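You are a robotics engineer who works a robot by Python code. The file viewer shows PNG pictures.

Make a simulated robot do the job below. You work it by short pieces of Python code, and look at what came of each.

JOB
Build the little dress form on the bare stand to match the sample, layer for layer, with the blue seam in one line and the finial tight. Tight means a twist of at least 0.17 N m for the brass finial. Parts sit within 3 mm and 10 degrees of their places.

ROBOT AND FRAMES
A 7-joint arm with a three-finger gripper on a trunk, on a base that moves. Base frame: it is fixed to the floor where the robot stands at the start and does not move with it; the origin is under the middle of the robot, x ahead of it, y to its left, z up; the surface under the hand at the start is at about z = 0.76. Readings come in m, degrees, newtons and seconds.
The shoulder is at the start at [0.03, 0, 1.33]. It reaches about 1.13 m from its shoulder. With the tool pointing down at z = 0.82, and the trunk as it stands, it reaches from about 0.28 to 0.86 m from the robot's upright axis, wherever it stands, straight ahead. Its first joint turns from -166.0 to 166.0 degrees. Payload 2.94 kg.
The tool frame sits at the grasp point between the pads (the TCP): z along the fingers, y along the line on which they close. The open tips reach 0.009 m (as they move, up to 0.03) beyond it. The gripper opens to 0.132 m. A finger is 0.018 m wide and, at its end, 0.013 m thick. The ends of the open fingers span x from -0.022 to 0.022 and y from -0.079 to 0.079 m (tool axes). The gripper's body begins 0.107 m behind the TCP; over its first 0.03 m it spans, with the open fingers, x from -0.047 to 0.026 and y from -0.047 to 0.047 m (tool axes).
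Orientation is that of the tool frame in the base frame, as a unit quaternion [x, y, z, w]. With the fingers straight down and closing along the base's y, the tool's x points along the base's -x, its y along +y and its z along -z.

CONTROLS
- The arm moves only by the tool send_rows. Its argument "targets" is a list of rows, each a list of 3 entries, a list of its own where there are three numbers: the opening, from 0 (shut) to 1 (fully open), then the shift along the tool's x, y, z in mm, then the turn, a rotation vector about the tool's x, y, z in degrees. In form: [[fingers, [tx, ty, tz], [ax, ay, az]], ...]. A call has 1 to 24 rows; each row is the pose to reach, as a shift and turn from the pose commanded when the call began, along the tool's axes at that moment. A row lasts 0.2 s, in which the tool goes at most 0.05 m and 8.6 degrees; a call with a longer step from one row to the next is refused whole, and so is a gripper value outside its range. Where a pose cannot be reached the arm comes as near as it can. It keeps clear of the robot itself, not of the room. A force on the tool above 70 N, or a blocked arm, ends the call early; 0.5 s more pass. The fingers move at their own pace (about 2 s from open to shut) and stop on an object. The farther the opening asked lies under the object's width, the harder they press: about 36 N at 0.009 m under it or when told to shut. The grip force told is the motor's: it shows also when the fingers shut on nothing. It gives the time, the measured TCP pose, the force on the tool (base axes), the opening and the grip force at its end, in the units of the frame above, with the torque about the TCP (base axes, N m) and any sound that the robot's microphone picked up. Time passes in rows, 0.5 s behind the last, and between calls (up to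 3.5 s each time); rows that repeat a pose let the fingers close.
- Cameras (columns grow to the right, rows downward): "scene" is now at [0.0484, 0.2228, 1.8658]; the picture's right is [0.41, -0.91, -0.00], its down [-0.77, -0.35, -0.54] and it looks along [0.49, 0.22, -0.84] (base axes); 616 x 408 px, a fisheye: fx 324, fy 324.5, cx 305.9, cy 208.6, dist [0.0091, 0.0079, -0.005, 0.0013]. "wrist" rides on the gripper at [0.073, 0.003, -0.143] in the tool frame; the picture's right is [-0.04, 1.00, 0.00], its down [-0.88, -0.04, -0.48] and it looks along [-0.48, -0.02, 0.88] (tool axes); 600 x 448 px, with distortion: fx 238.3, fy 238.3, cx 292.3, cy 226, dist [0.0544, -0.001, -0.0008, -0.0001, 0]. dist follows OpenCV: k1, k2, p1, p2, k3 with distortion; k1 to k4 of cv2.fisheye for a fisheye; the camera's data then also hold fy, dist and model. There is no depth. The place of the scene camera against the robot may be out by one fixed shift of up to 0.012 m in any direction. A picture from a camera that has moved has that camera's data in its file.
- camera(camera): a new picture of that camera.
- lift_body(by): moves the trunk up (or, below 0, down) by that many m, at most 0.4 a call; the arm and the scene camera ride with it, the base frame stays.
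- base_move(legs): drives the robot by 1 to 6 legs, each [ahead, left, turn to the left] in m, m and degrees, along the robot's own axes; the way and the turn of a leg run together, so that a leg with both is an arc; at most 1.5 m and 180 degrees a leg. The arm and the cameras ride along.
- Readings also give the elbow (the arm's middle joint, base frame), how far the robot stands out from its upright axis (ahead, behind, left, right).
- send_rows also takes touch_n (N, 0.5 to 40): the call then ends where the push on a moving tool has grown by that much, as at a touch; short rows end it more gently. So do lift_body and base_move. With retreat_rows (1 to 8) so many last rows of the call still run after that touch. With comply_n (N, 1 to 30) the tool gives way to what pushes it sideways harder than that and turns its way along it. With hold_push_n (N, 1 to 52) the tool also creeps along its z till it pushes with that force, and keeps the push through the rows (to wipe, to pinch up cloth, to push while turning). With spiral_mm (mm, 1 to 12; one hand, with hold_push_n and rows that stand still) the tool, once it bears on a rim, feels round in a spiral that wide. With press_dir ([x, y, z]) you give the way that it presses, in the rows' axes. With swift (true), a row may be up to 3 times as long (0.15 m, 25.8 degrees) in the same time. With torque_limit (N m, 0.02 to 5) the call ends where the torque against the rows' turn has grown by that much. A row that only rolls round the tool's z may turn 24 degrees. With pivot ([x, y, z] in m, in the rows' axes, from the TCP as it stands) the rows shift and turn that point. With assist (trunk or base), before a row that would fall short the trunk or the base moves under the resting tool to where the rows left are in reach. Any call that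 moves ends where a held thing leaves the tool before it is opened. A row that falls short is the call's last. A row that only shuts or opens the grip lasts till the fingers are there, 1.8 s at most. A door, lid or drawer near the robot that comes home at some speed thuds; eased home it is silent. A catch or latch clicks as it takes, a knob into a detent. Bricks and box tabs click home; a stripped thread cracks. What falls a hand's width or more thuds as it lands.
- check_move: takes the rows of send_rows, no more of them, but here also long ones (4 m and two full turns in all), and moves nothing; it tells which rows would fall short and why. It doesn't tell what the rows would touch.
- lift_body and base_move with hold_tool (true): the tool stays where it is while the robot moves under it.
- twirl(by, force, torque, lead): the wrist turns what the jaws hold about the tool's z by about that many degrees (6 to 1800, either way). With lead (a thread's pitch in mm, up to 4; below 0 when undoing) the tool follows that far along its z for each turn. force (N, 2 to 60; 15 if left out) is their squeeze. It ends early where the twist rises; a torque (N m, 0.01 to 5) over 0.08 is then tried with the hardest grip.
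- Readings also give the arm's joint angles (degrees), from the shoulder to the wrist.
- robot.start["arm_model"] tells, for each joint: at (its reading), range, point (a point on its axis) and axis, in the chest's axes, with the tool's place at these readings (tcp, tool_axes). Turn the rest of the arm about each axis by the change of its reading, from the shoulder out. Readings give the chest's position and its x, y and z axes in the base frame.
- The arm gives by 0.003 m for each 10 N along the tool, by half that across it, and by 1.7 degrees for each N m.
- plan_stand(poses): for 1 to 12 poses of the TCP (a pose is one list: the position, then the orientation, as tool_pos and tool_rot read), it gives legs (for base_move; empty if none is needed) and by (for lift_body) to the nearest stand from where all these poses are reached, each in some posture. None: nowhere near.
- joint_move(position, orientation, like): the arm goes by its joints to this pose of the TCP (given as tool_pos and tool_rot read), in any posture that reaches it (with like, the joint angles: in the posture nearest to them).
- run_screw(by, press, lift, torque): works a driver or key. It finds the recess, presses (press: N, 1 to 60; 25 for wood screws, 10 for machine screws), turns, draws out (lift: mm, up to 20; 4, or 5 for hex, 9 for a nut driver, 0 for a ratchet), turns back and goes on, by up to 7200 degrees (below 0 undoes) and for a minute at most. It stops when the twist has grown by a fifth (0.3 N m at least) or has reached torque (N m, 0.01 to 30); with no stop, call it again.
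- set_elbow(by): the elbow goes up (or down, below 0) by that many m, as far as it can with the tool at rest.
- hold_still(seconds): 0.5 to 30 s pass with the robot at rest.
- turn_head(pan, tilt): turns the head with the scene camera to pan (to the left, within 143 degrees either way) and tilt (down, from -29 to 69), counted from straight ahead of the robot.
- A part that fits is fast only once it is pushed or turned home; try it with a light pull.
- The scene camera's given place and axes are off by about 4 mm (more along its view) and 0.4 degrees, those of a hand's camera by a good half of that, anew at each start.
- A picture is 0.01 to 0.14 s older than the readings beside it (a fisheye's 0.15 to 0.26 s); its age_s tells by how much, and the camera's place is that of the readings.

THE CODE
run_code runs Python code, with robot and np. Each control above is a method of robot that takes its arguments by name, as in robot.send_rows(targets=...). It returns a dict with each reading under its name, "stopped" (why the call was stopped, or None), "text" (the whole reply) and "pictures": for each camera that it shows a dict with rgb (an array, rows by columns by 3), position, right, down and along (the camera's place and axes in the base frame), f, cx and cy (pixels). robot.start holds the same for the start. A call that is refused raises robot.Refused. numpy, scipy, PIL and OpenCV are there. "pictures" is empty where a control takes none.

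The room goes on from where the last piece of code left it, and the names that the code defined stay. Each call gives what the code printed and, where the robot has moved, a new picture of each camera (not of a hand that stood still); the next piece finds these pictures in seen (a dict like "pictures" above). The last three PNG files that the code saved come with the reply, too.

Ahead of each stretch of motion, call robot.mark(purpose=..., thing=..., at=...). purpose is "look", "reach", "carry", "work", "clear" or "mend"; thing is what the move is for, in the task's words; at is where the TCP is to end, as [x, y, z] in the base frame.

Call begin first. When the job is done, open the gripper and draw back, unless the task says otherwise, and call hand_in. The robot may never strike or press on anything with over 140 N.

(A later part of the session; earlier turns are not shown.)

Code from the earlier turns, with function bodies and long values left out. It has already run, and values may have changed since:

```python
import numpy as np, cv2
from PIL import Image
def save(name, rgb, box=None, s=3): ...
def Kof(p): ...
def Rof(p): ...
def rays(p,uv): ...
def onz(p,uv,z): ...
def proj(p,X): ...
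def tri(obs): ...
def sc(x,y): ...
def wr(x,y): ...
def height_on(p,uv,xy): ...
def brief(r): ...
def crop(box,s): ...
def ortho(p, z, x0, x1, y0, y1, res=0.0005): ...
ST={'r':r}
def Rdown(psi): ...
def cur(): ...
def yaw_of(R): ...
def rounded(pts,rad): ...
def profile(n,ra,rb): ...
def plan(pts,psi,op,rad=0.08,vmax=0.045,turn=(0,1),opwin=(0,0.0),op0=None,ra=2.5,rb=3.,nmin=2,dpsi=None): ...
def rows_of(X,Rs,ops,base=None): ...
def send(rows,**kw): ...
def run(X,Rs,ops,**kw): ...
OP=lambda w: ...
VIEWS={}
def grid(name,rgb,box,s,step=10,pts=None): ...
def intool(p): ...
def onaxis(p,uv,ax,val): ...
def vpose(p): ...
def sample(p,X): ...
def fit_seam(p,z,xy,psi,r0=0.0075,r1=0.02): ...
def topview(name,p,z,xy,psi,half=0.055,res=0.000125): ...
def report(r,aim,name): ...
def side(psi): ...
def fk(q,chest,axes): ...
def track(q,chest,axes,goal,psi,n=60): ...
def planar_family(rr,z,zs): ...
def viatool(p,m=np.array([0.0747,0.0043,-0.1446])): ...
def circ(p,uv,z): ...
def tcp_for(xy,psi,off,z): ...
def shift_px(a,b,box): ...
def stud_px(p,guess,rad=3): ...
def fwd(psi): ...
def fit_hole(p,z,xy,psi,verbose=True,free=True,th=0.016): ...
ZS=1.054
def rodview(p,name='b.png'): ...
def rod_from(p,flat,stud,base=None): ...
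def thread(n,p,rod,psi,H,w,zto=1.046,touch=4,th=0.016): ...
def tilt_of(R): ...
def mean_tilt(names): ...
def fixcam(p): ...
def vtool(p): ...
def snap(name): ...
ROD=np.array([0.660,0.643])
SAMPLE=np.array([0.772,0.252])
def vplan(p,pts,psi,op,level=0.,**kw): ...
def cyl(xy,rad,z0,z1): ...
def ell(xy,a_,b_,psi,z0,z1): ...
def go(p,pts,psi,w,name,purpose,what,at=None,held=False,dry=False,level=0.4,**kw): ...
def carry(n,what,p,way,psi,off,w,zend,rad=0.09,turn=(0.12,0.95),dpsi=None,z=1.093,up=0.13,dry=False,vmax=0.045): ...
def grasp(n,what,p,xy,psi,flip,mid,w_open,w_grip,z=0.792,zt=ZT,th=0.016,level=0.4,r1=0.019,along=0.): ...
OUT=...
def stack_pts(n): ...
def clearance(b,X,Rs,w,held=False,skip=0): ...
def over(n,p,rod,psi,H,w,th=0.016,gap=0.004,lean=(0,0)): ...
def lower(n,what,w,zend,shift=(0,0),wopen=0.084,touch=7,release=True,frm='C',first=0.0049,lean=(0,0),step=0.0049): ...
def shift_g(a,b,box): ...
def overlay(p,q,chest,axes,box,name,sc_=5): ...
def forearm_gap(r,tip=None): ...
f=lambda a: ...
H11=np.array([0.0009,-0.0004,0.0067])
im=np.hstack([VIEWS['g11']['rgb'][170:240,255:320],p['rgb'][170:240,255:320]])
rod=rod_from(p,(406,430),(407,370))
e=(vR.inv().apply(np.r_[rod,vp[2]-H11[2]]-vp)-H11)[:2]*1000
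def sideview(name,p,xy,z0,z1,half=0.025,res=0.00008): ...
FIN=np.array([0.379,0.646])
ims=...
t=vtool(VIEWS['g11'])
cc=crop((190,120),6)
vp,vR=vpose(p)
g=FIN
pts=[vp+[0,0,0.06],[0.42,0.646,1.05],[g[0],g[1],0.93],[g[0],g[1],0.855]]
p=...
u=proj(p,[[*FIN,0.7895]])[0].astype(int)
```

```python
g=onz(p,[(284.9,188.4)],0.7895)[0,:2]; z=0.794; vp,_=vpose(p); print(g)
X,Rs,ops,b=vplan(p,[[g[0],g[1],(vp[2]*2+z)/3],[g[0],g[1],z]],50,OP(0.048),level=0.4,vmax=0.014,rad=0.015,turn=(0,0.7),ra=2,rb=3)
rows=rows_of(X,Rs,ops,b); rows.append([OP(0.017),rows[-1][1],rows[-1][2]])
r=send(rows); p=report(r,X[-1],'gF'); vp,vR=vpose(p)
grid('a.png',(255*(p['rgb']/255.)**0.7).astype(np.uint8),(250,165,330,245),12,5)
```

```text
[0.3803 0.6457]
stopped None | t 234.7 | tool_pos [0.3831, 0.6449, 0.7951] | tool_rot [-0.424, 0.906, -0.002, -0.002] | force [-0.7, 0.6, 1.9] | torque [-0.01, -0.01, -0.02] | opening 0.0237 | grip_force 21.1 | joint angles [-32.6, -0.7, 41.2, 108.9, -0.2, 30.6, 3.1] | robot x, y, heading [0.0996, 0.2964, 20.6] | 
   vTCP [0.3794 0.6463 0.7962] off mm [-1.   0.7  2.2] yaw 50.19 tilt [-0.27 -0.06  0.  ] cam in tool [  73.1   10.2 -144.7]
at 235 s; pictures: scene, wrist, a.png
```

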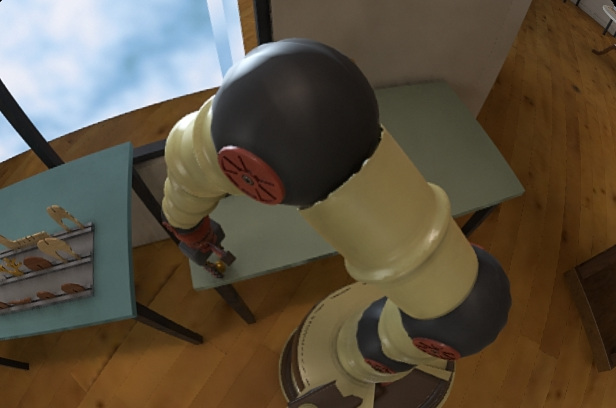

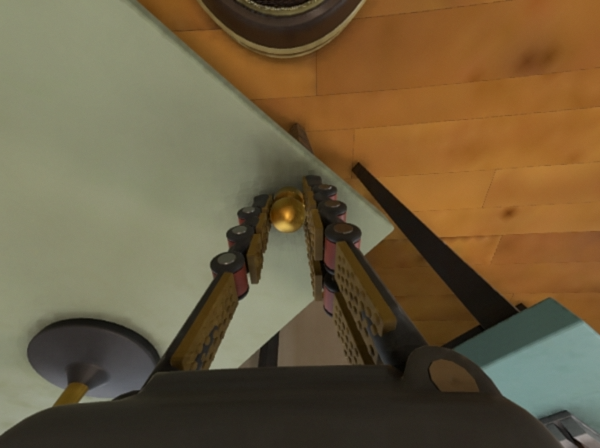

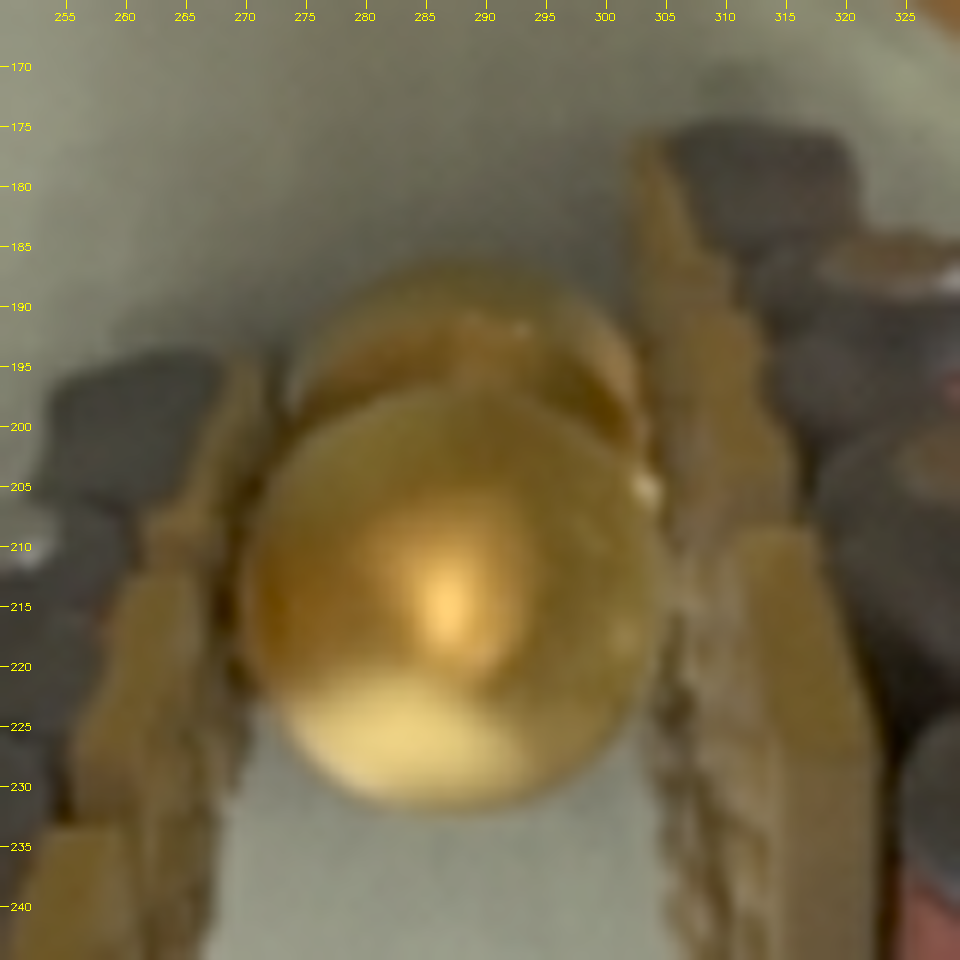

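```python
t=vtool(p); print('ball',onaxis(t,[(287.3,214.6)],2,0.0055),'foot edge',onaxis(t,[(288.4,185.7)],2,0.031),'shoulder edge',onaxis(t,[(288.3,190.8)],2,0.020))
p=carry(12,'the brass finial',VIEWS['gF'],[[0.50,0.655,1.10]],138,(0.036,-0.022),0.017,1.076,rad=[0.1,0.09],up=0.16,z=1.098,turn=(0.1,0.95),vmax=0.043)
im=np.hstack([VIEWS['gF']['rgb'][175:240,258:320],p['rgb'][175:240,258:320]]); save('c.png',(255*(im/255.)**0.7).astype(np.uint8),None,10)
```

```text
ball [[ 0.0002 -0.0002  0.0055]] foot edge [[0.0124 0.0009 0.031 ]] shoulder edge [[0.0123 0.001  0.02  ]]
16 every row is in reach {'rod': (0.018, 15), 'stack': (0.026, 14), 'sample': (0.334, 15), 'sign': (0.222, 1), 'finial': (0.0, 1), 'foot': (0.182, 1)}
Traceback (most recent call last):
  File "code84", line 3, in <module>
    p=carry(12,'the brass finial',VIEWS['gF'],[[0.50,0.655,1.10]],138,(0.036,-0.022),0.017,1.076,rad=[0.1,0.09],up=0.16,z=1.098,turn=(0.1,0.95),vmax=0.043)
  File "code36", line 8, in carry
    assert len(rows)<=24 and 'every row' in chk and min(v[0] for v in cl.values())>0.007
           ^^^^^^^^^^^^^^^^^^^^^^^^^^^^^^^^^^^^^^^^^^^^^^^^^^^^^^^^^^^^^^^^^^^^^^^^^^^^^
AssertionError
at 235 s; pictures: scene, wrist
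```

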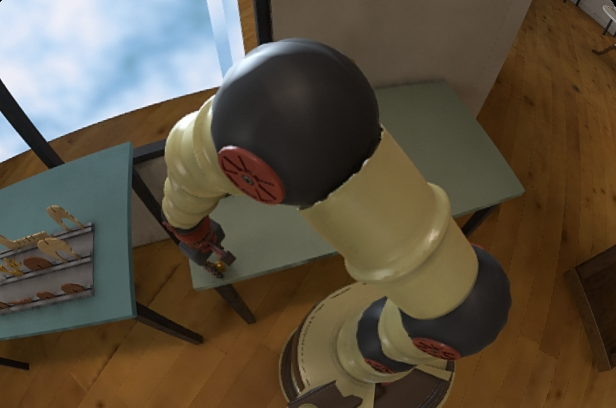

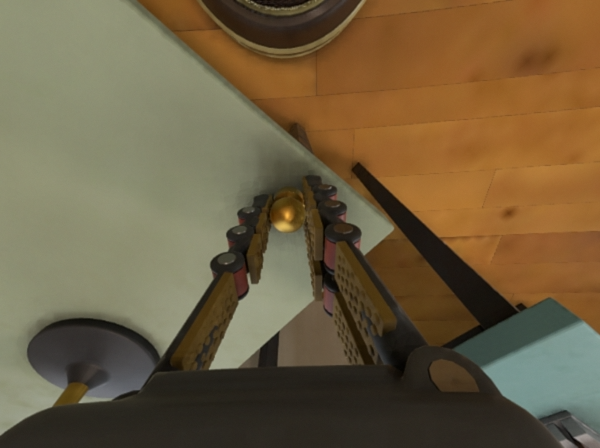

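```python
_cl=clearance
def clearance(*a,**k):
    o=_cl(*a,**k); o.pop('finial',None); return o
p=carry(12,'the brass finial',VIEWS['gF'],[[0.50,0.655,1.10]],138,(0.036,-0.022),0.017,1.076,rad=[0.1,0.09],up=0.16,z=1.098,turn=(0.1,0.95),vmax=0.043)
im=np.hstack([VIEWS['gF']['rgb'][175:240,258:320],p['rgb'][175:240,258:320]]); save('c.png',(255*(im/255.)**0.7).astype(np.uint8),None,10)
```

```text
16 every row is in reach {'rod': (0.018, 15), 'stack': (0.026, 14), 'sample': (0.334, 15), 'sign': (0.222, 1), 'foot': (0.182, 1)}
stopped None | t 238.4 | tool_pos [0.6214, 0.6481, 1.0948] | tool_rot [0.933, -0.36, -0.002, 0.0] | force [0.2, 0.1, -0.8] | torque [-0.02, 0.02, 0.0] | opening 0.0237 | grip_force 20.7 | joint angles [-14.2, 11.2, 16.6, 76.8, 0.2, 75.3, -103.2] | robot x, y, heading [0.0996, 0.2964, 20.6] | 
   vTCP [0.62   0.6506 1.095 ] off mm [ 1.5 -0.2 -3. ] yaw 137.81 tilt [0.14 0.18 0.  ] cam in tool [  68.7    5.4 -144. ]
at 238 s; pictures: scene, wrist, b.png, a.png, c.png
```

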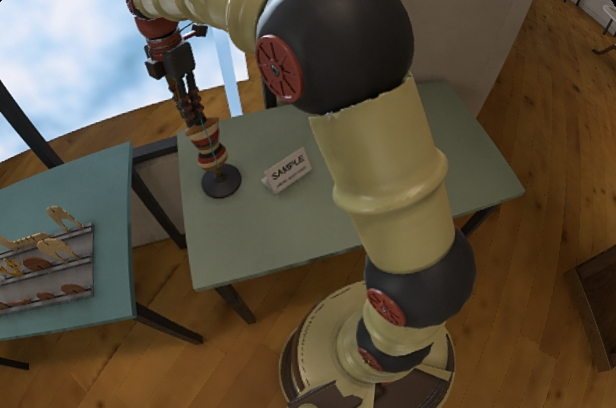

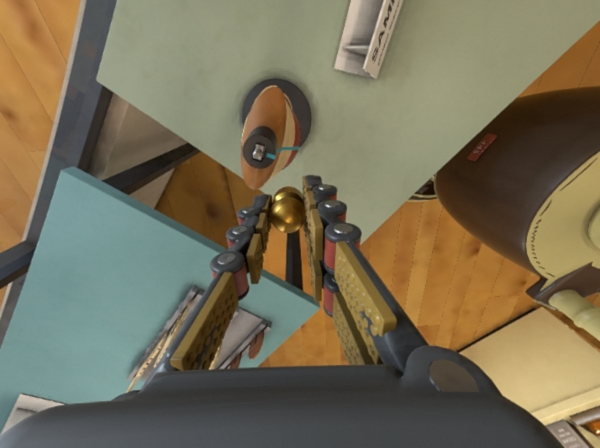

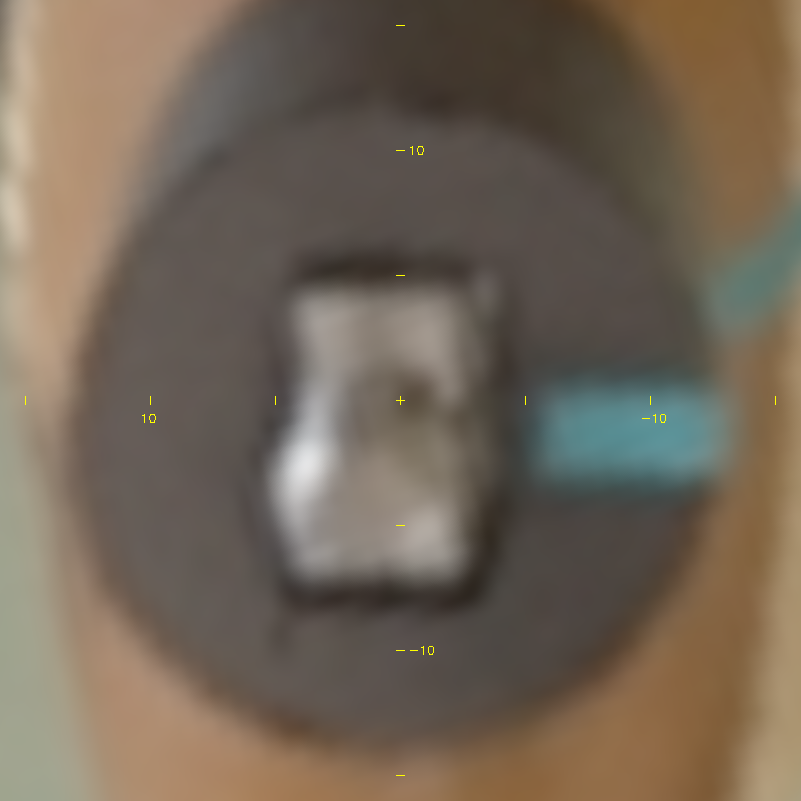

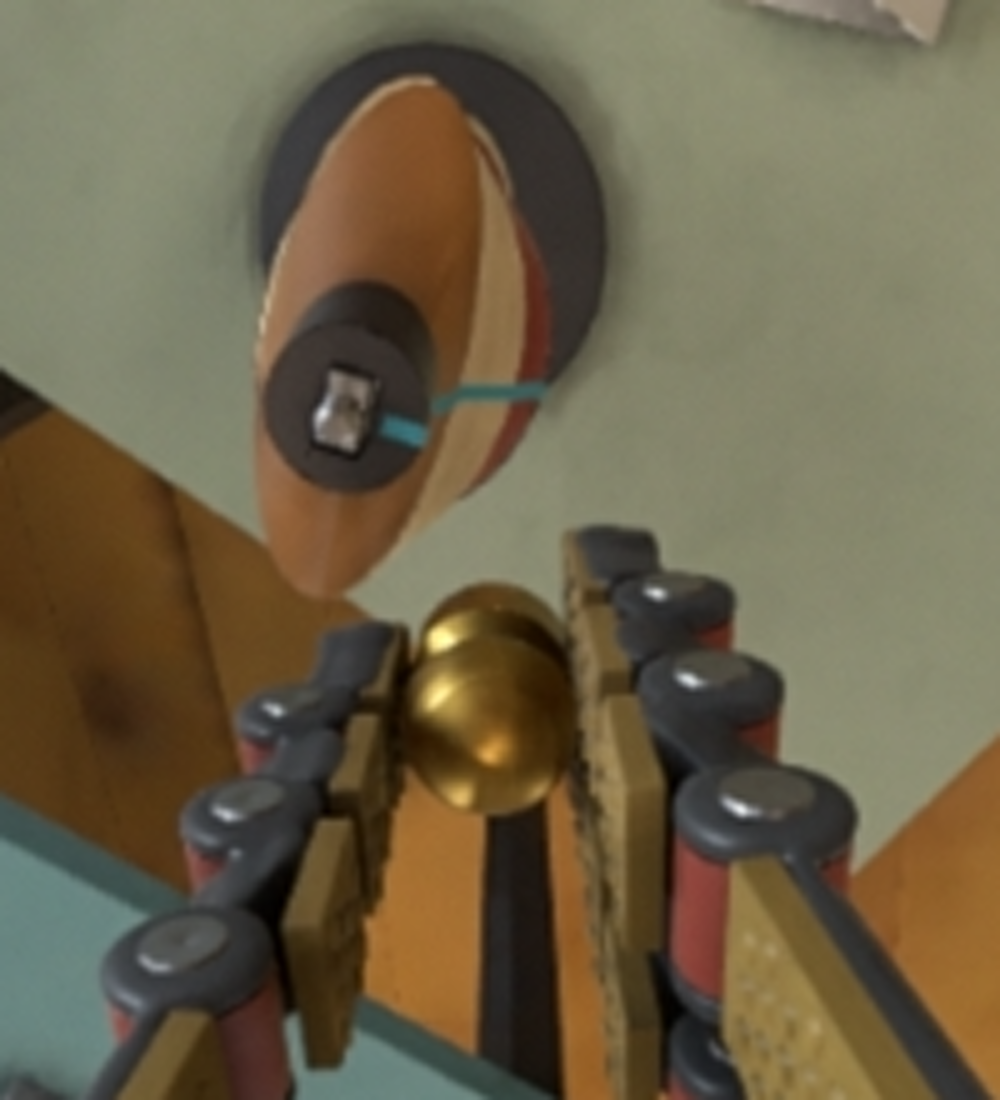

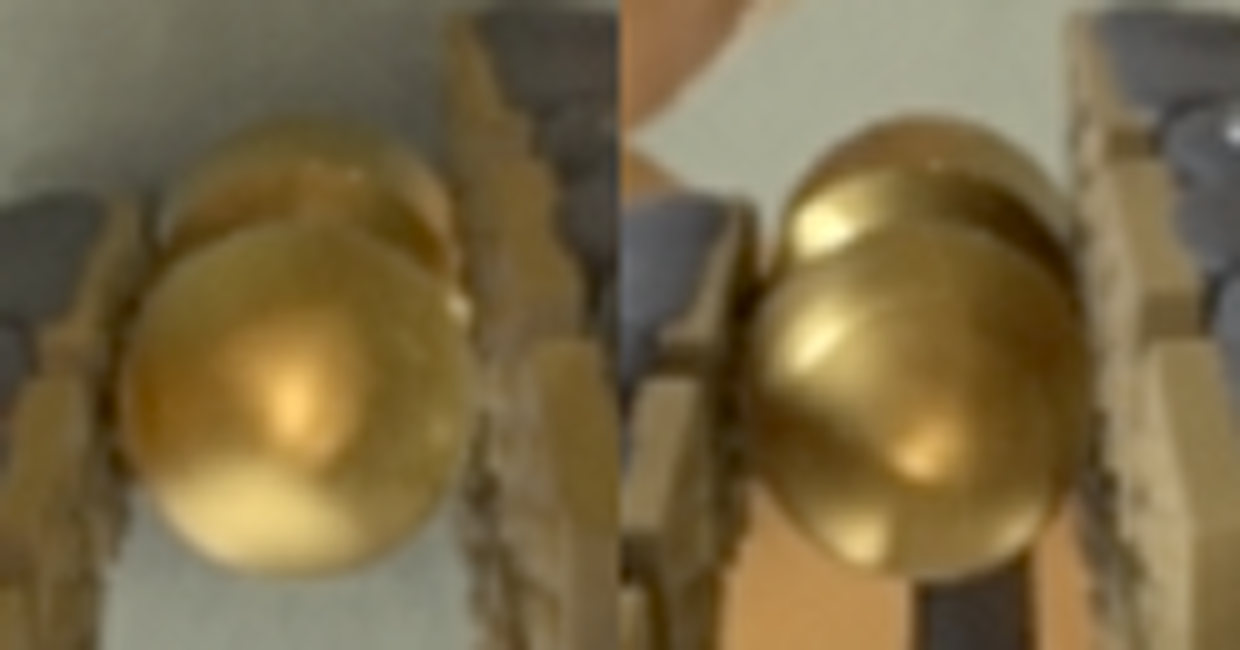

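```python
rod=rod_from(p,(392,432),(368,485)); HF=np.array([0.0003,0.0,0.031])
top=tcp_for(rod,138,HF,ZS+0.031+0.005)
X,Rs,ops,b=vplan(p,[top+[0,0,0.003],top],138,OP(0.017),vmax=0.02,ra=1.5,rb=2.5,rad=0.012)
r=send(rows_of(X,Rs,ops,b)); p=report(r,X[-1],'C12'); vp,vR=vpose(p)
e=(vR.inv().apply(np.r_[rod,vp[2]-0.031]-vp)-HF)[:2]*1000; print(e)
r=send([[OP(0.017),[0.35*e[0],0.35*e[1],float(z)],[0,0,0]] for z in np.arange(1.5,15,1.5)],touch_n=3)
p=report(r,top,'D12'); print(r['text'])
grid('a.png',(255*(p['rgb']/255.)**0.7).astype(np.uint8),(250,150,330,245),10,5)
save('b.png',robot.camera(camera='scene')['pictures']['scene']['rgb'],(170,80,240,160),12)
```

```text
rod by flat [0.6597 0.6443] by stud [0.6601 0.6436] diff mm along/side [0.8  0.08]
stopped None | t 239.6 | tool_pos [0.662, 0.6417, 1.0903] | tool_rot [0.933, -0.36, -0.002, 0.0] | force [-0.1, 0.0, -1.5] | torque [0.04, 0.0, -0.01] | opening 0.0237 | grip_force 21.0 | joint angles [-11.5, 16.0, 15.4, 71.9, 0.2, 76.6, -105.9] | robot x, y, heading [0.0996, 0.2964, 20.6] | 
   vTCP [0.6608 0.642  1.0917] off mm [ 1.1 -2.2  1.7] yaw 137.73 tilt [0.07 0.3  0.  ] cam in tool [  70.4    6.7 -145.2]
[-2.1348 -0.9649]
stopped stopped in row 9: the force on the tool changed by as much as was asked; the commanded pose now lies on the row's line, as far along as the tool got | t 242.0 | tool_pos [0.6617, 0.6428, 1.0795] | tool_rot [0.933, -0.36, -0.002, -0.001] | force [-2.4, 1.9, -0.3] | torque [0.05, -0.01, -0.01] | opening 0.023 | grip_force 21.3 | joint angles [-11.5, 15.8, 16.2, 72.8, 0.3, 75.0, -105.9] | robot x, y, heading [0.0996, 0.2964, 20.6] | 
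   vTCP [0.6602 0.6443 1.0793] off mm [  0.5   0.1 -10.7] yaw 137.79 tilt [ 0.25  0.23 -0.  ] cam in tool [  69.5    6.1 -143.5]
    ["stopped in row 9: the force on the tool changed by as much as was asked; the commanded pose now lies on the row's line, as far along as the tool got"]
t: 242.0
tool_pos: [0.6617, 0.6428, 1.0795]
tool_rot: [0.933, -0.36, -0.002, -0.001]
force: [-2.4, 1.9, -0.3]
torque: [0.05, -0.01, -0.01]
opening: 0.023
grip_force: 21.3
joint angles: [-11.5, 15.8, 16.2, 72.8, 0.3, 75.0, -105.9]
elbow: [0.3093, 0.4218, 1.4165]
joints allow a turn about the tool's z of: [270.0, -60.0]
trunk travel left (down, up): [-0.097, 0.443]
robot x, y, heading: [0.0996, 0.2964, 20.6]
stands out: [0.7, 0.3, 0.276, 0.27]
chest position: [0.104, 0.3001, 1.0321]
chest axes: [[0.937, 0.3493, -0.0047], [-0.3493, 0.937, -0.0022], [0.0036, 0.0037, 1.0]]
head pan, tilt: [-28.0, 60.1]
stopped in row 9: the force on the tool changed by as much as was asked; the commanded pose now lies on the row's line, as far along as the tool got
at 242 s; pictures: scene, wrist, a.png, b.png
```

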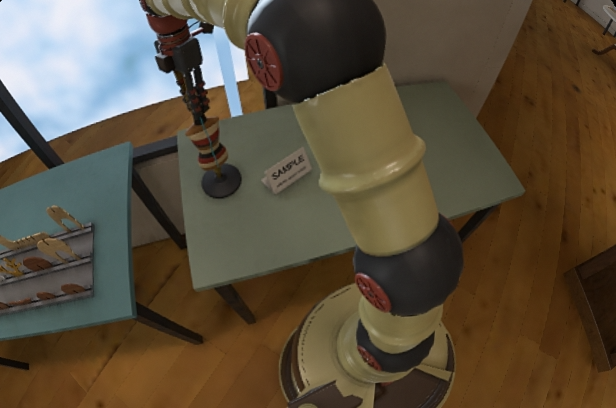

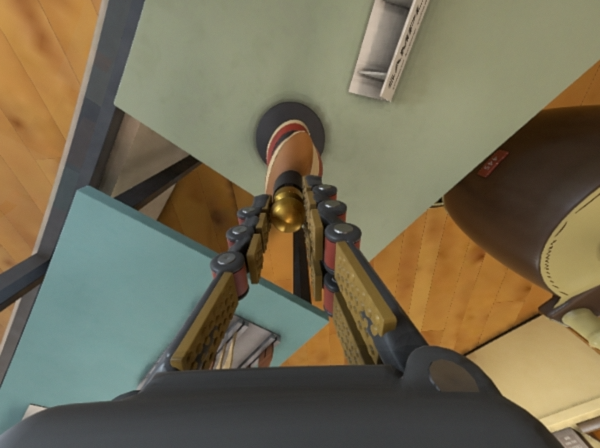

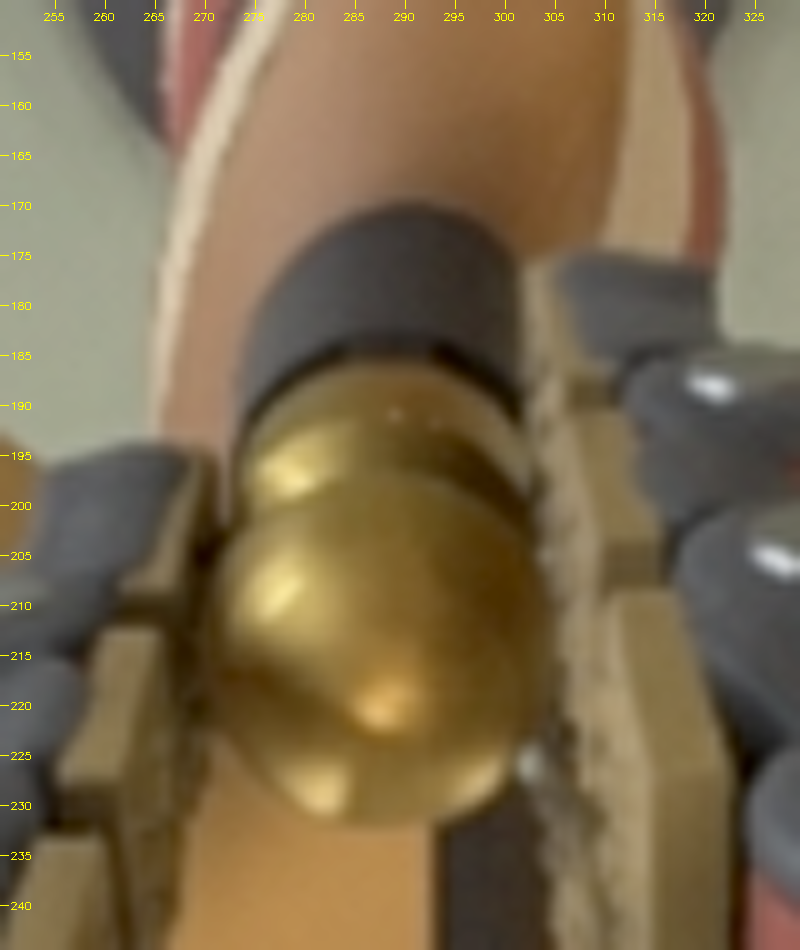

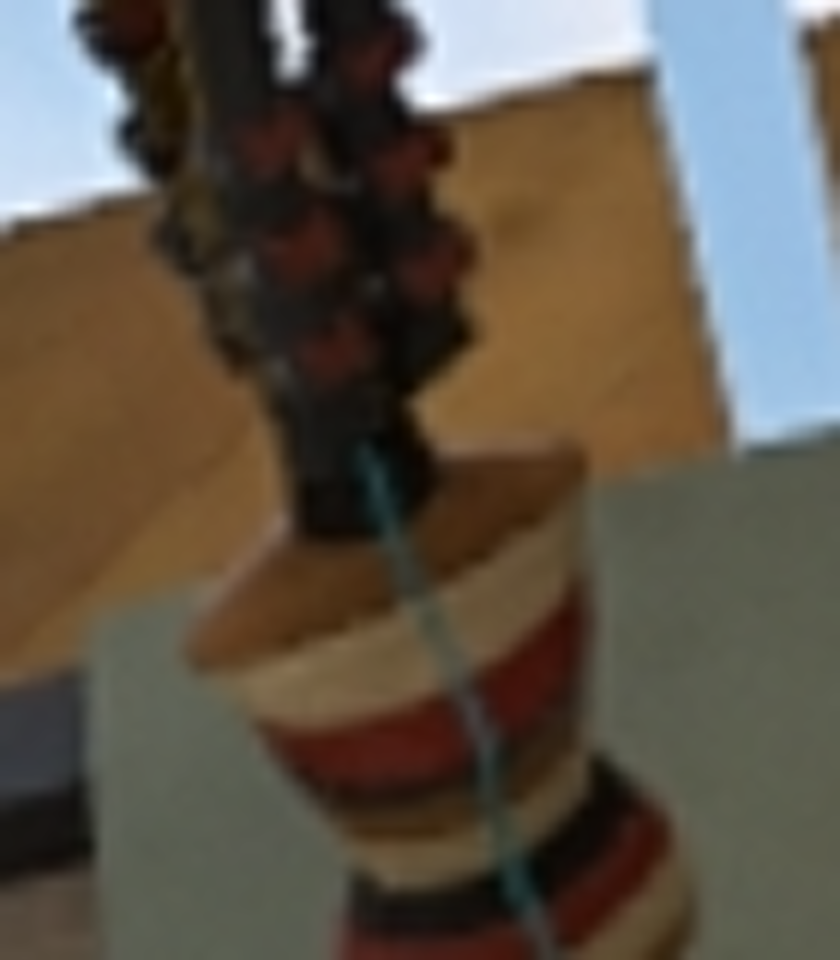

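```python
robot.mark(purpose='work',thing='the brass finial',at=[0.660,0.644,1.076])
z0=ST['r']['tool_pos'][2]
ang=np.r_[0,0,6,np.arange(20,250,18.0),250,256]
r=send([[OP(0.017),[-0.7,0,0],[0,0,float(a)]] for a in ang],hold_push_n=3,torque_limit=0.12)
p=report(r,top,'T1'); print(r['text'])
grid('a.png',(255*(p['rgb']/255.)**0.7).astype(np.uint8),(250,150,330,245),10,5)
save('b.png',robot.camera(camera='scene')['pictures']['scene']['rgb'],(170,80,240,160),12)
```

```text
stopped None | t 246.1 | tool_pos [0.6607, 0.6421, 1.0785] | tool_rot [0.857, 0.515, -0.002, 0.0] | force [-2.2, -3.9, 1.8] | torque [0.06, 0.03, 0.06] | opening 0.023 | grip_force 20.7 | joint angles [-11.6, 15.9, 16.4, 72.6, 0.1, 75.2, 150.0] | robot x, y, heading [0.0996, 0.2964, 20.6] | 
   vTCP [0.6587 0.6436 1.0779] off mm [ -1.   -0.6 -12.1] yaw -117.93 tilt [ 0.02  0.4  -0.  ] cam in tool [  71.7    4.3 -143.2]
t: 246.1
tool_pos: [0.6607, 0.6421, 1.0785]
tool_rot: [0.857, 0.515, -0.002, 0.0]
force: [-2.2, -3.9, 1.8]
torque: [0.06, 0.03, 0.06]
opening: 0.023
grip_force: 20.7
joint angles: [-11.6, 15.9, 16.4, 72.6, 0.1, 75.2, 150.0]
elbow: [0.312, 0.4189, 1.4156]
joints allow a turn about the tool's z of: [20.0, -320.0]
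trunk travel left (down, up): [-0.097, 0.443]
robot x, y, heading: [0.0996, 0.2964, 20.6]
stands out: [0.728, 0.3, 0.275, 0.27]
chest position: [0.1034, 0.2993, 1.0319]
chest axes: [[0.937, 0.3492, -0.004], [-0.3492, 0.937, -0.0014], [0.0033, 0.0027, 1.0]]
head pan, tilt: [-28.0, 60.1]
at 246 s; pictures: scene, wrist, a.png, b.png
```

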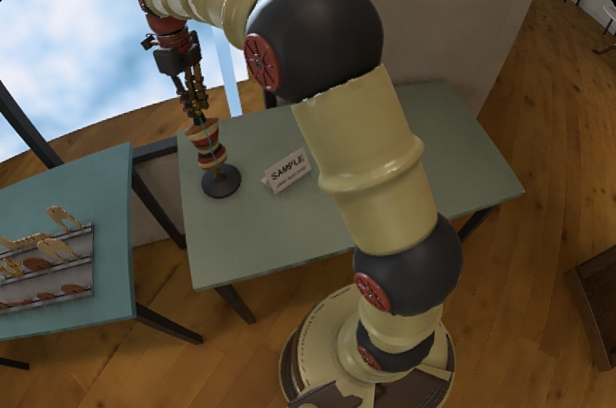

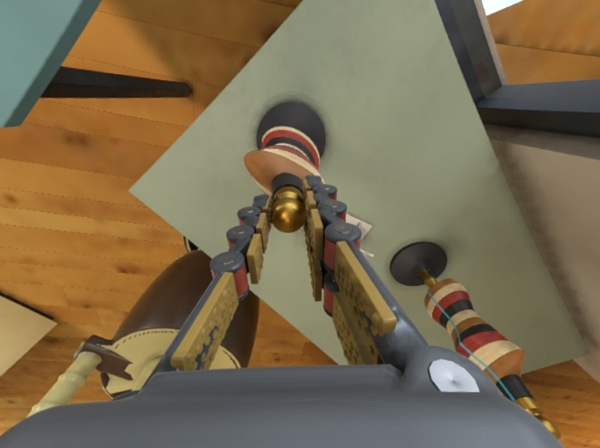

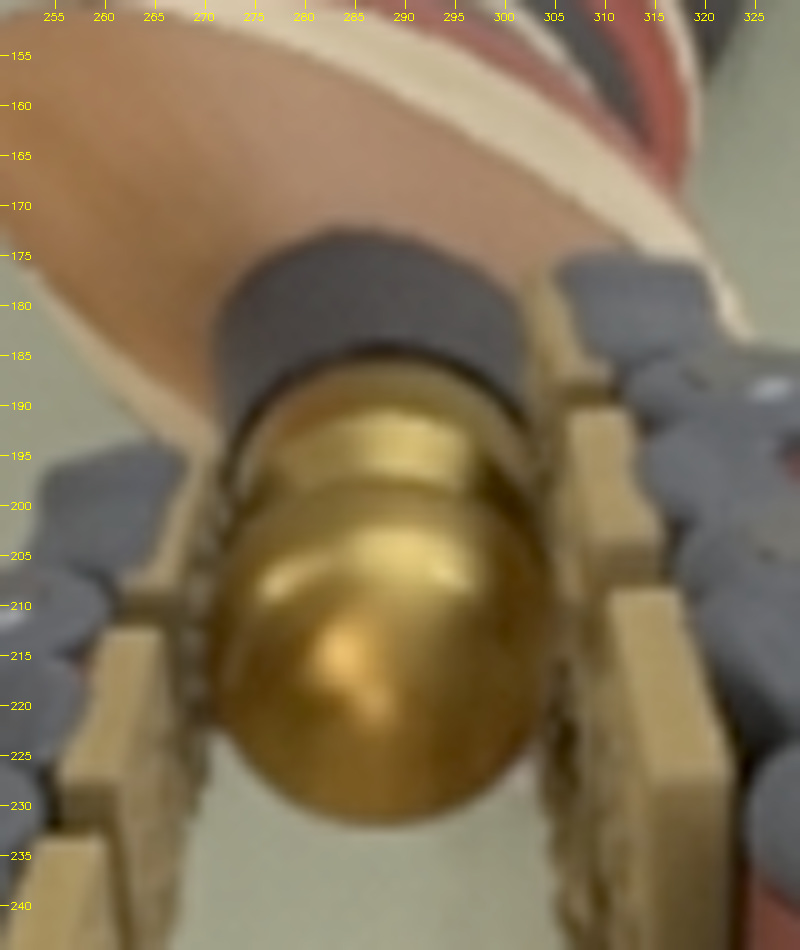

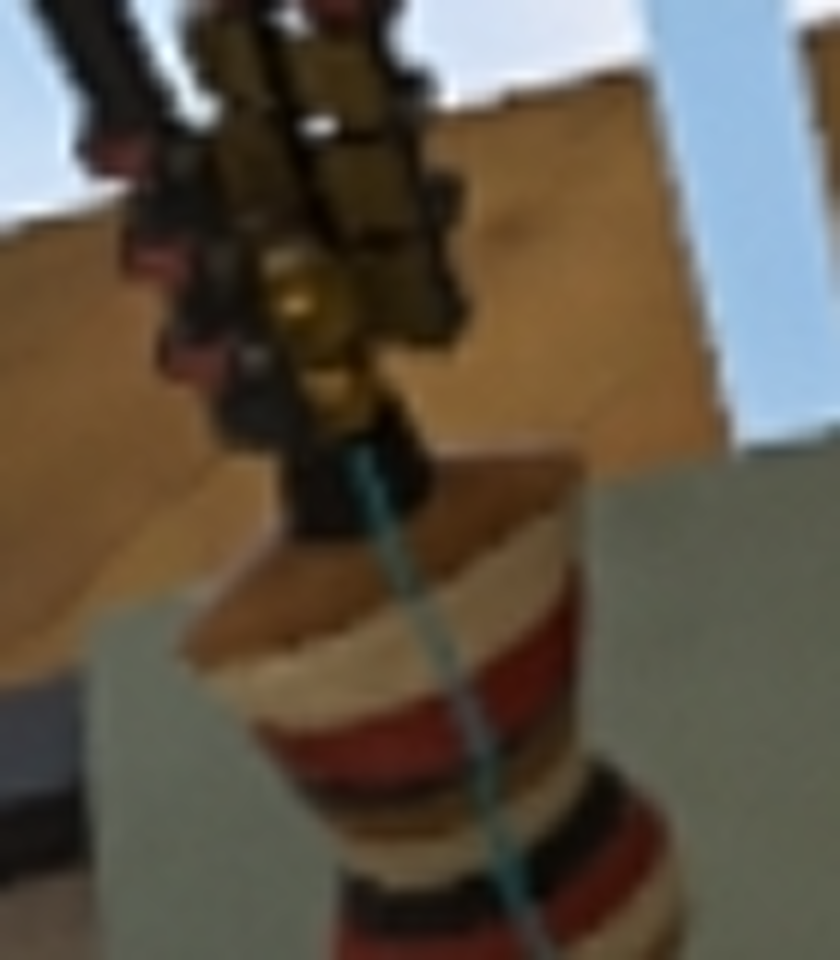

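```python
vp,vR=vpose(p); d=vR.inv().apply([-0.1,-1.1,0])
r=send([[OP(0.017),[float(d[0]),float(d[1]),0],[0,0,0]]]); p=report(r,vp,'T1b')
r=robot.twirl(by=1080,force=15,torque=0.24,lead=1.0); ST['r']=r
p=report(r,vp,'T2'); print(r['text'])
grid('a.png',(255*(p['rgb']/255.)**0.7).astype(np.uint8),(240,150,340,245),10,5)
save('b.png',robot.camera(camera='scene')['pictures']['scene']['rgb'],(170,80,240,160),12)
```

```text
stopped None | t 246.5 | tool_pos [0.6607, 0.642, 1.0784] | tool_rot [0.857, 0.515, -0.002, 0.0] | force [-2.4, -0.7, 1.6] | torque [0.03, 0.04, 0.02] | opening 0.023 | grip_force 20.7 | joint angles [-11.6, 15.8, 16.4, 72.6, 0.2, 75.2, 150.0] | robot x, y, heading [0.0996, 0.2964, 20.6] | 
   vTCP [0.6587 0.6435 1.0779] off mm [ 0.  -0.1 -0. ] yaw -117.94 tilt [ 0.06  0.4  -0.  ] cam in tool [  71.6    4.3 -143.3]
stopped None | t 310.9 | tool_pos [0.6612, 0.6426, 1.0739] | tool_rot [0.861, 0.509, -0.002, -0.004] | force [-0.5, -0.5, 0.2] | torque [0.0, 0.01, 0.02] | opening 0.035 | grip_force 0.0 | joint angles [-11.5, 15.2, 17.6, 72.4, 0.6, 74.7, 150.6] | robot x, y, heading [0.0996, 0.2964, 20.6] | 
   vTCP [0.6607 0.6432 1.0753] off mm [ 2.  -0.4 -2.6] yaw -118.81 tilt [0.36 0.49 0.  ] cam in tool [  71.6    5.7 -145.3]
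    ['mean force: [0.36, 0.59, -0.14]', 'fingers rolled: 1080.0', 'strokes: 7']
t: 310.9
tool_pos: [0.6612, 0.6426, 1.0739]
tool_rot: [0.861, 0.509, -0.002, -0.004]
force: [-0.5, -0.5, 0.2]
mean force: [0.36, 0.59, -0.14]
torque: [0.0, 0.01, 0.02]
opening: 0.035
grip_force: 0.0
joint angles: [-11.5, 15.2, 17.6, 72.4, 0.6, 74.7, 150.6]
elbow: [0.3108, 0.4201, 1.4139]
trunk travel left (down, up): [-0.097, 0.443]
robot x, y, heading: [0.0996, 0.2964, 20.6]
stands out: [0.729, 0.3, 0.276, 0.27]
chest position: [0.1033, 0.2998, 1.0325]
chest axes: [[0.937, 0.3492, -0.0048], [-0.3492, 0.937, -0.0018], [0.0039, 0.0034, 1.0]]
head pan, tilt: [-28.0, 60.1]
fingers rolled: 1080.0
strokes: 7
at 311 s; pictures: scene, wrist, a.png, b.png
```

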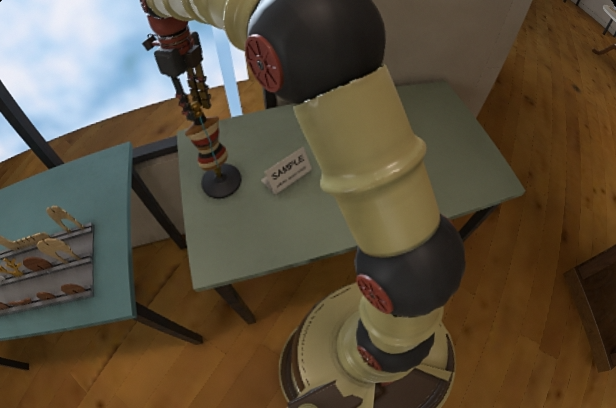

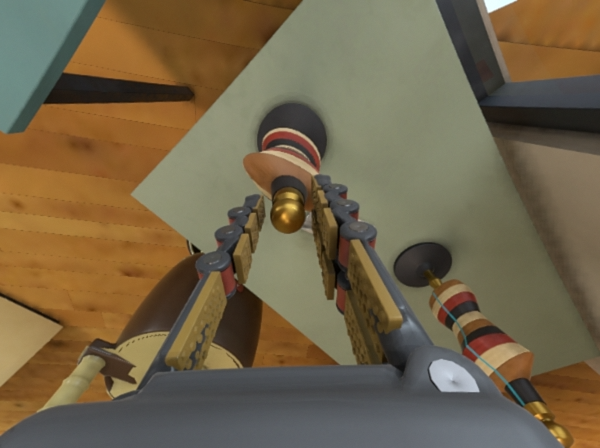

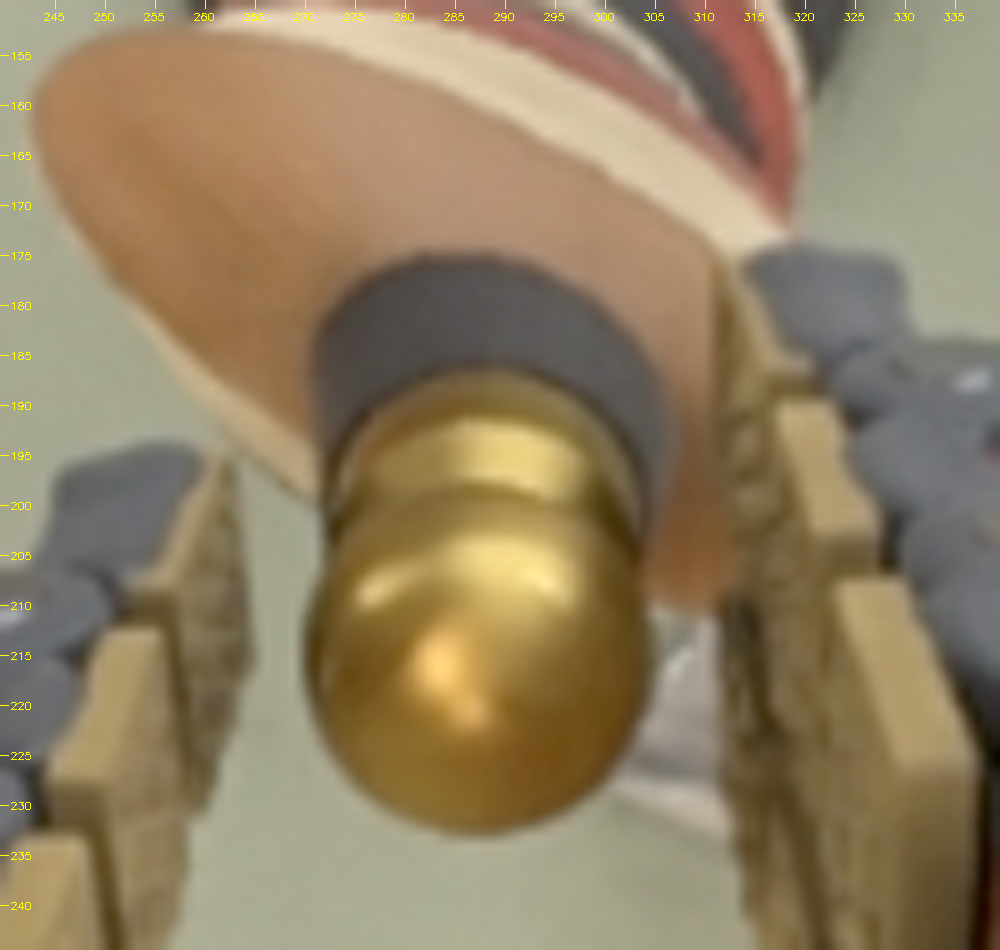

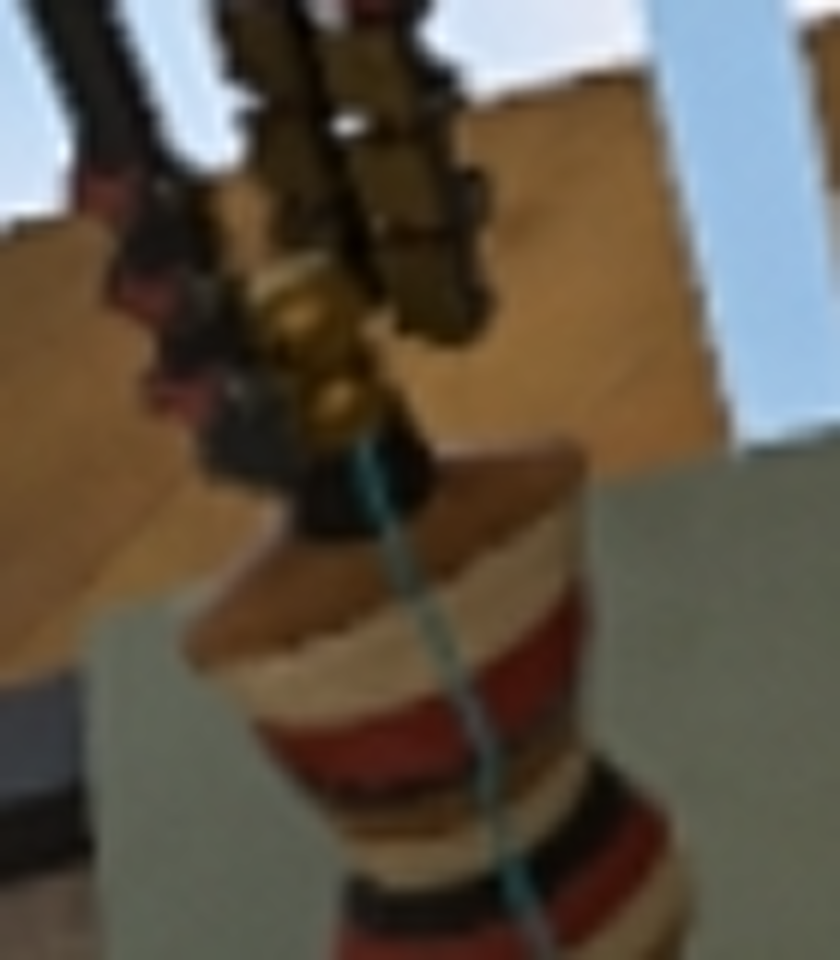

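```python
r=robot.twirl(by=540,force=15,torque=0.24,lead=1.0); ST['r']=r
p=report(r,vp,'T3'); print(r['text'])
grid('a.png',(255*(p['rgb']/255.)**0.7).astype(np.uint8),(240,150,340,245),10,5)
save('b.png',robot.camera(camera='scene')['pictures']['scene']['rgb'],(170,80,260,205),8)
```

```text
stopped the twist at the wrist rose to the torque asked for | t 333.3 | tool_pos [0.6602, 0.6426, 1.0735] | tool_rot [0.055, 0.998, 0.0, -0.005] | force [1.1, 0.1, 0.2] | torque [0.0, -0.02, -0.02] | opening 0.035 | grip_force 0.0 | joint angles [-11.5, 15.2, 17.7, 72.2, 0.4, 75.0, 38.2] | robot x, y, heading [0.0996, 0.2964, 20.6] | 
   vTCP [0.6583 0.6446 1.0739] off mm [-0.3  1.1 -4. ] yaw -6.31 tilt [-0.01  0.45  0.  ] cam in tool [  73.8    8.1 -144.1]
    ['mean force: [0.33, 0.67, -0.26]', 'fingers rolled: 109.0', 'strokes: 3', 'stopped: the twist at the wrist rose to the torque asked for']
t: 333.3
tool_pos: [0.6602, 0.6426, 1.0735]
tool_rot: [0.055, 0.998, 0.0, -0.005]
force: [1.1, 0.1, 0.2]
mean force: [0.33, 0.67, -0.26]
torque: [0.0, -0.02, -0.02]
opening: 0.035
grip_force: 0.0
joint angles: [-11.5, 15.2, 17.7, 72.2, 0.4, 75.0, 38.2]
elbow: [0.311, 0.4209, 1.415]
trunk travel left (down, up): [-0.097, 0.443]
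robot x, y, heading: [0.0996, 0.2964, 20.6]
stands out: [0.698, 0.3, 0.276, 0.27]
chest position: [0.1034, 0.2999, 1.0325]
chest axes: [[0.937, 0.3492, -0.0049], [-0.3492, 0.937, -0.0018], [0.0039, 0.0034, 1.0]]
head pan, tilt: [-28.0, 60.1]
fingers rolled: 109.0
strokes: 3
stopped: the twist at the wrist rose to the torque asked for
at 333 s; pictures: scene, wrist, a.png, b.png
```

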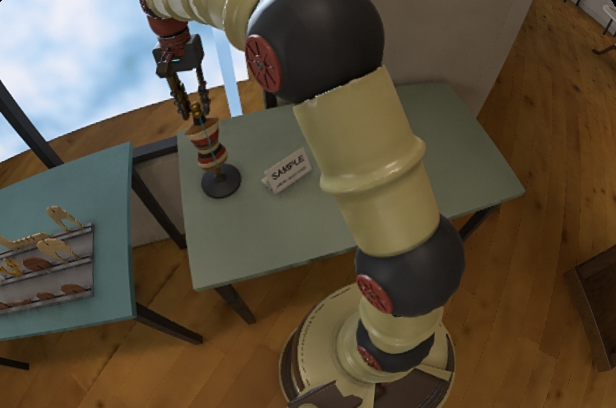

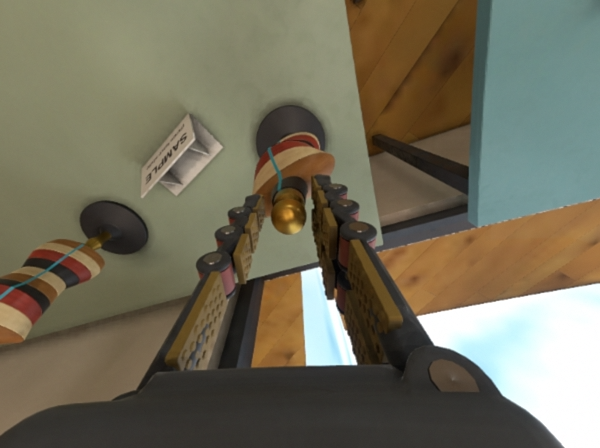

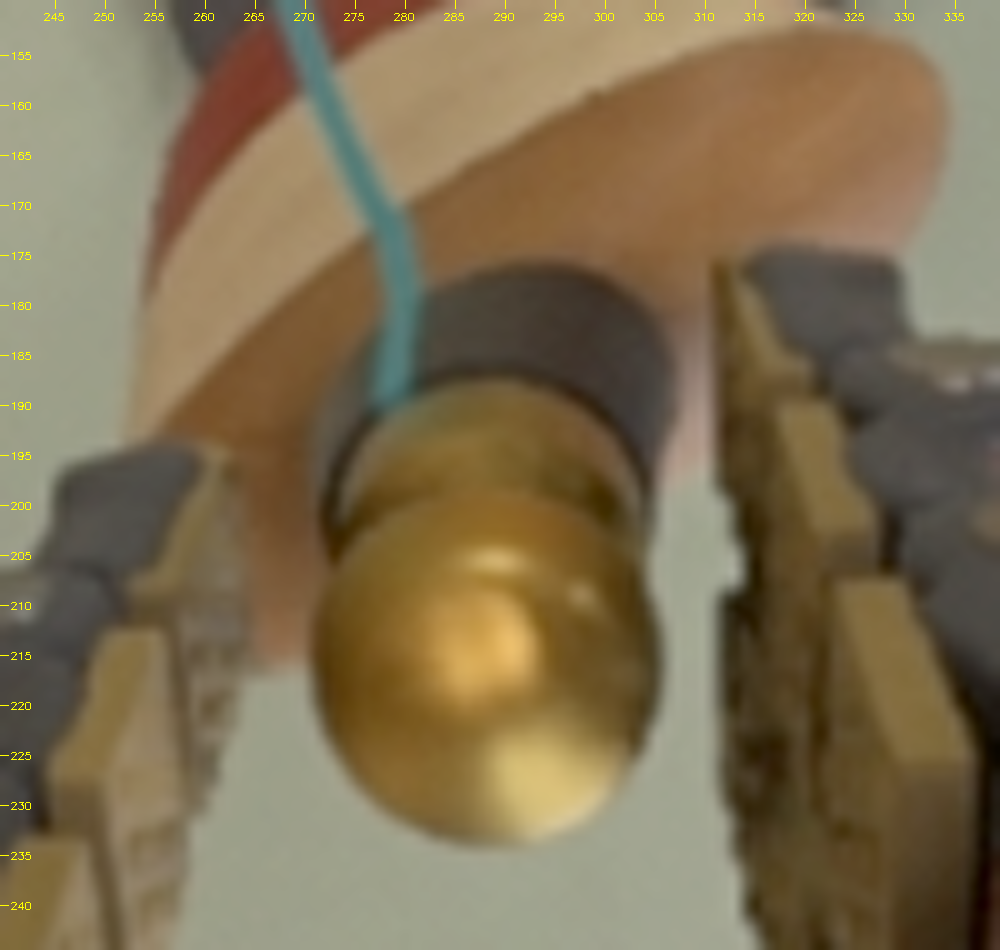

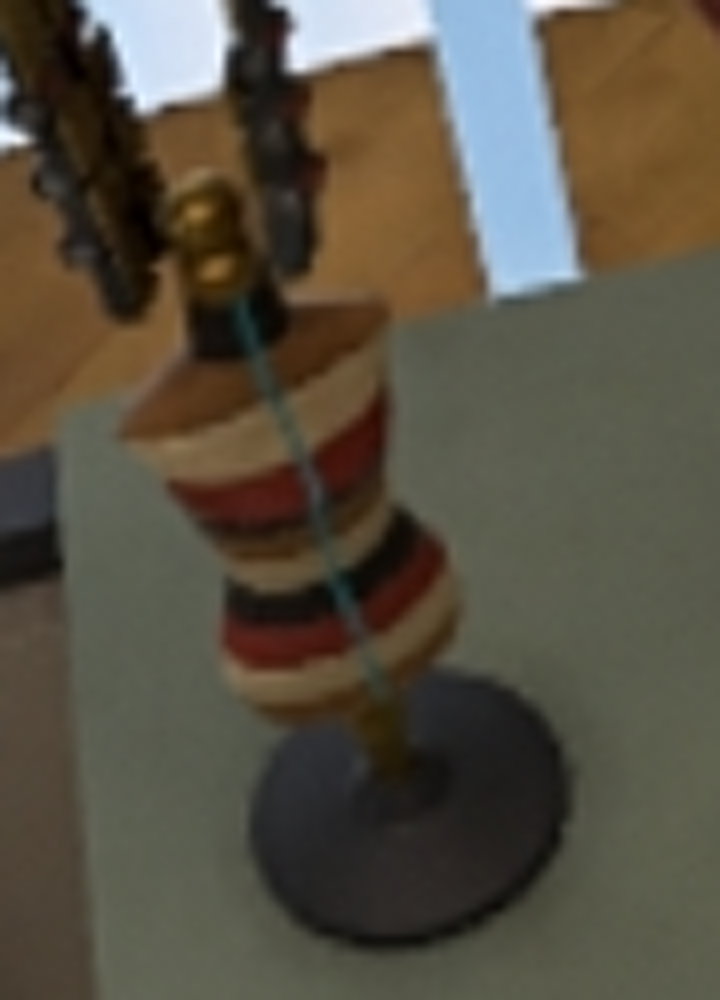

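```python
OUT.append((0.012,0.012,0.012)); vp,vR=vpose(p)
pts=[vp+[0,0,0.065],[0.515,0.565,1.125]]
X,Rs,ops,b=vplan(p,pts,22,1.0,level=0.6,rad=[0.022],turn=(0.25,0.95),ra=3,rb=3,vmax=0.032)
rows=rows_of(X,Rs,ops,b); print(np.round(X,3),robot.check_move(targets=rows)['text'])
robot.mark(purpose='clear',thing='the finished dress form',at=[float(v) for v in X[-1]])
r=send(rows); p=report(r,X[-1],'END')
def front(p,xy): return sideview('v',p,xy,0.83,1.10,half=0.06,res=0.00028)
Image.fromarray(np.hstack([front(p,ROD),front(VIEWS['T3'],SAMPLE+[0.002,0.002]),front(VIEWS['T2'],SAMPLE+[0.002,0.002])])).save('a.png')
s=robot.camera(camera='scene')['pictures']['scene']
save('b.png',s['rgb'],(165,45,385,215),6)
```

```text
[[0.658 0.645 1.079]
 [0.658 0.645 1.095]
 [0.658 0.645 1.121]
 [0.638 0.634 1.137]
 [0.611 0.618 1.134]
 [0.584 0.603 1.132]
 [0.556 0.588 1.129]
 [0.533 0.575 1.127]
 [0.52  0.568 1.125]
 [0.515 0.565 1.125]] every row is in reach
stopped None | t 335.7 | tool_pos [0.5194, 0.562, 1.1251] | tool_rot [-0.193, 0.981, 0.005, -0.001] | force [-0.5, -0.5, -0.1] | torque [0.02, -0.01, -0.03] | opening 0.132 | grip_force 0.1 | joint angles [-12.3, -8.4, 20.3, 93.4, 0.7, 74.5, 10.4] | robot x, y, heading [0.0996, 0.2964, 20.6] | 
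   vTCP [0.5185 0.5644 1.1248] off mm [ 3.5 -0.6 -0.2] yaw 22.16 tilt [ 0.48  0.24 -0.  ] cam in tool [  71.2    9.  -143.5]
v elevation 52.6
v elevation 29.7
v elevation 29.3
at 336 s; pictures: scene, wrist, a.png, b.png
```

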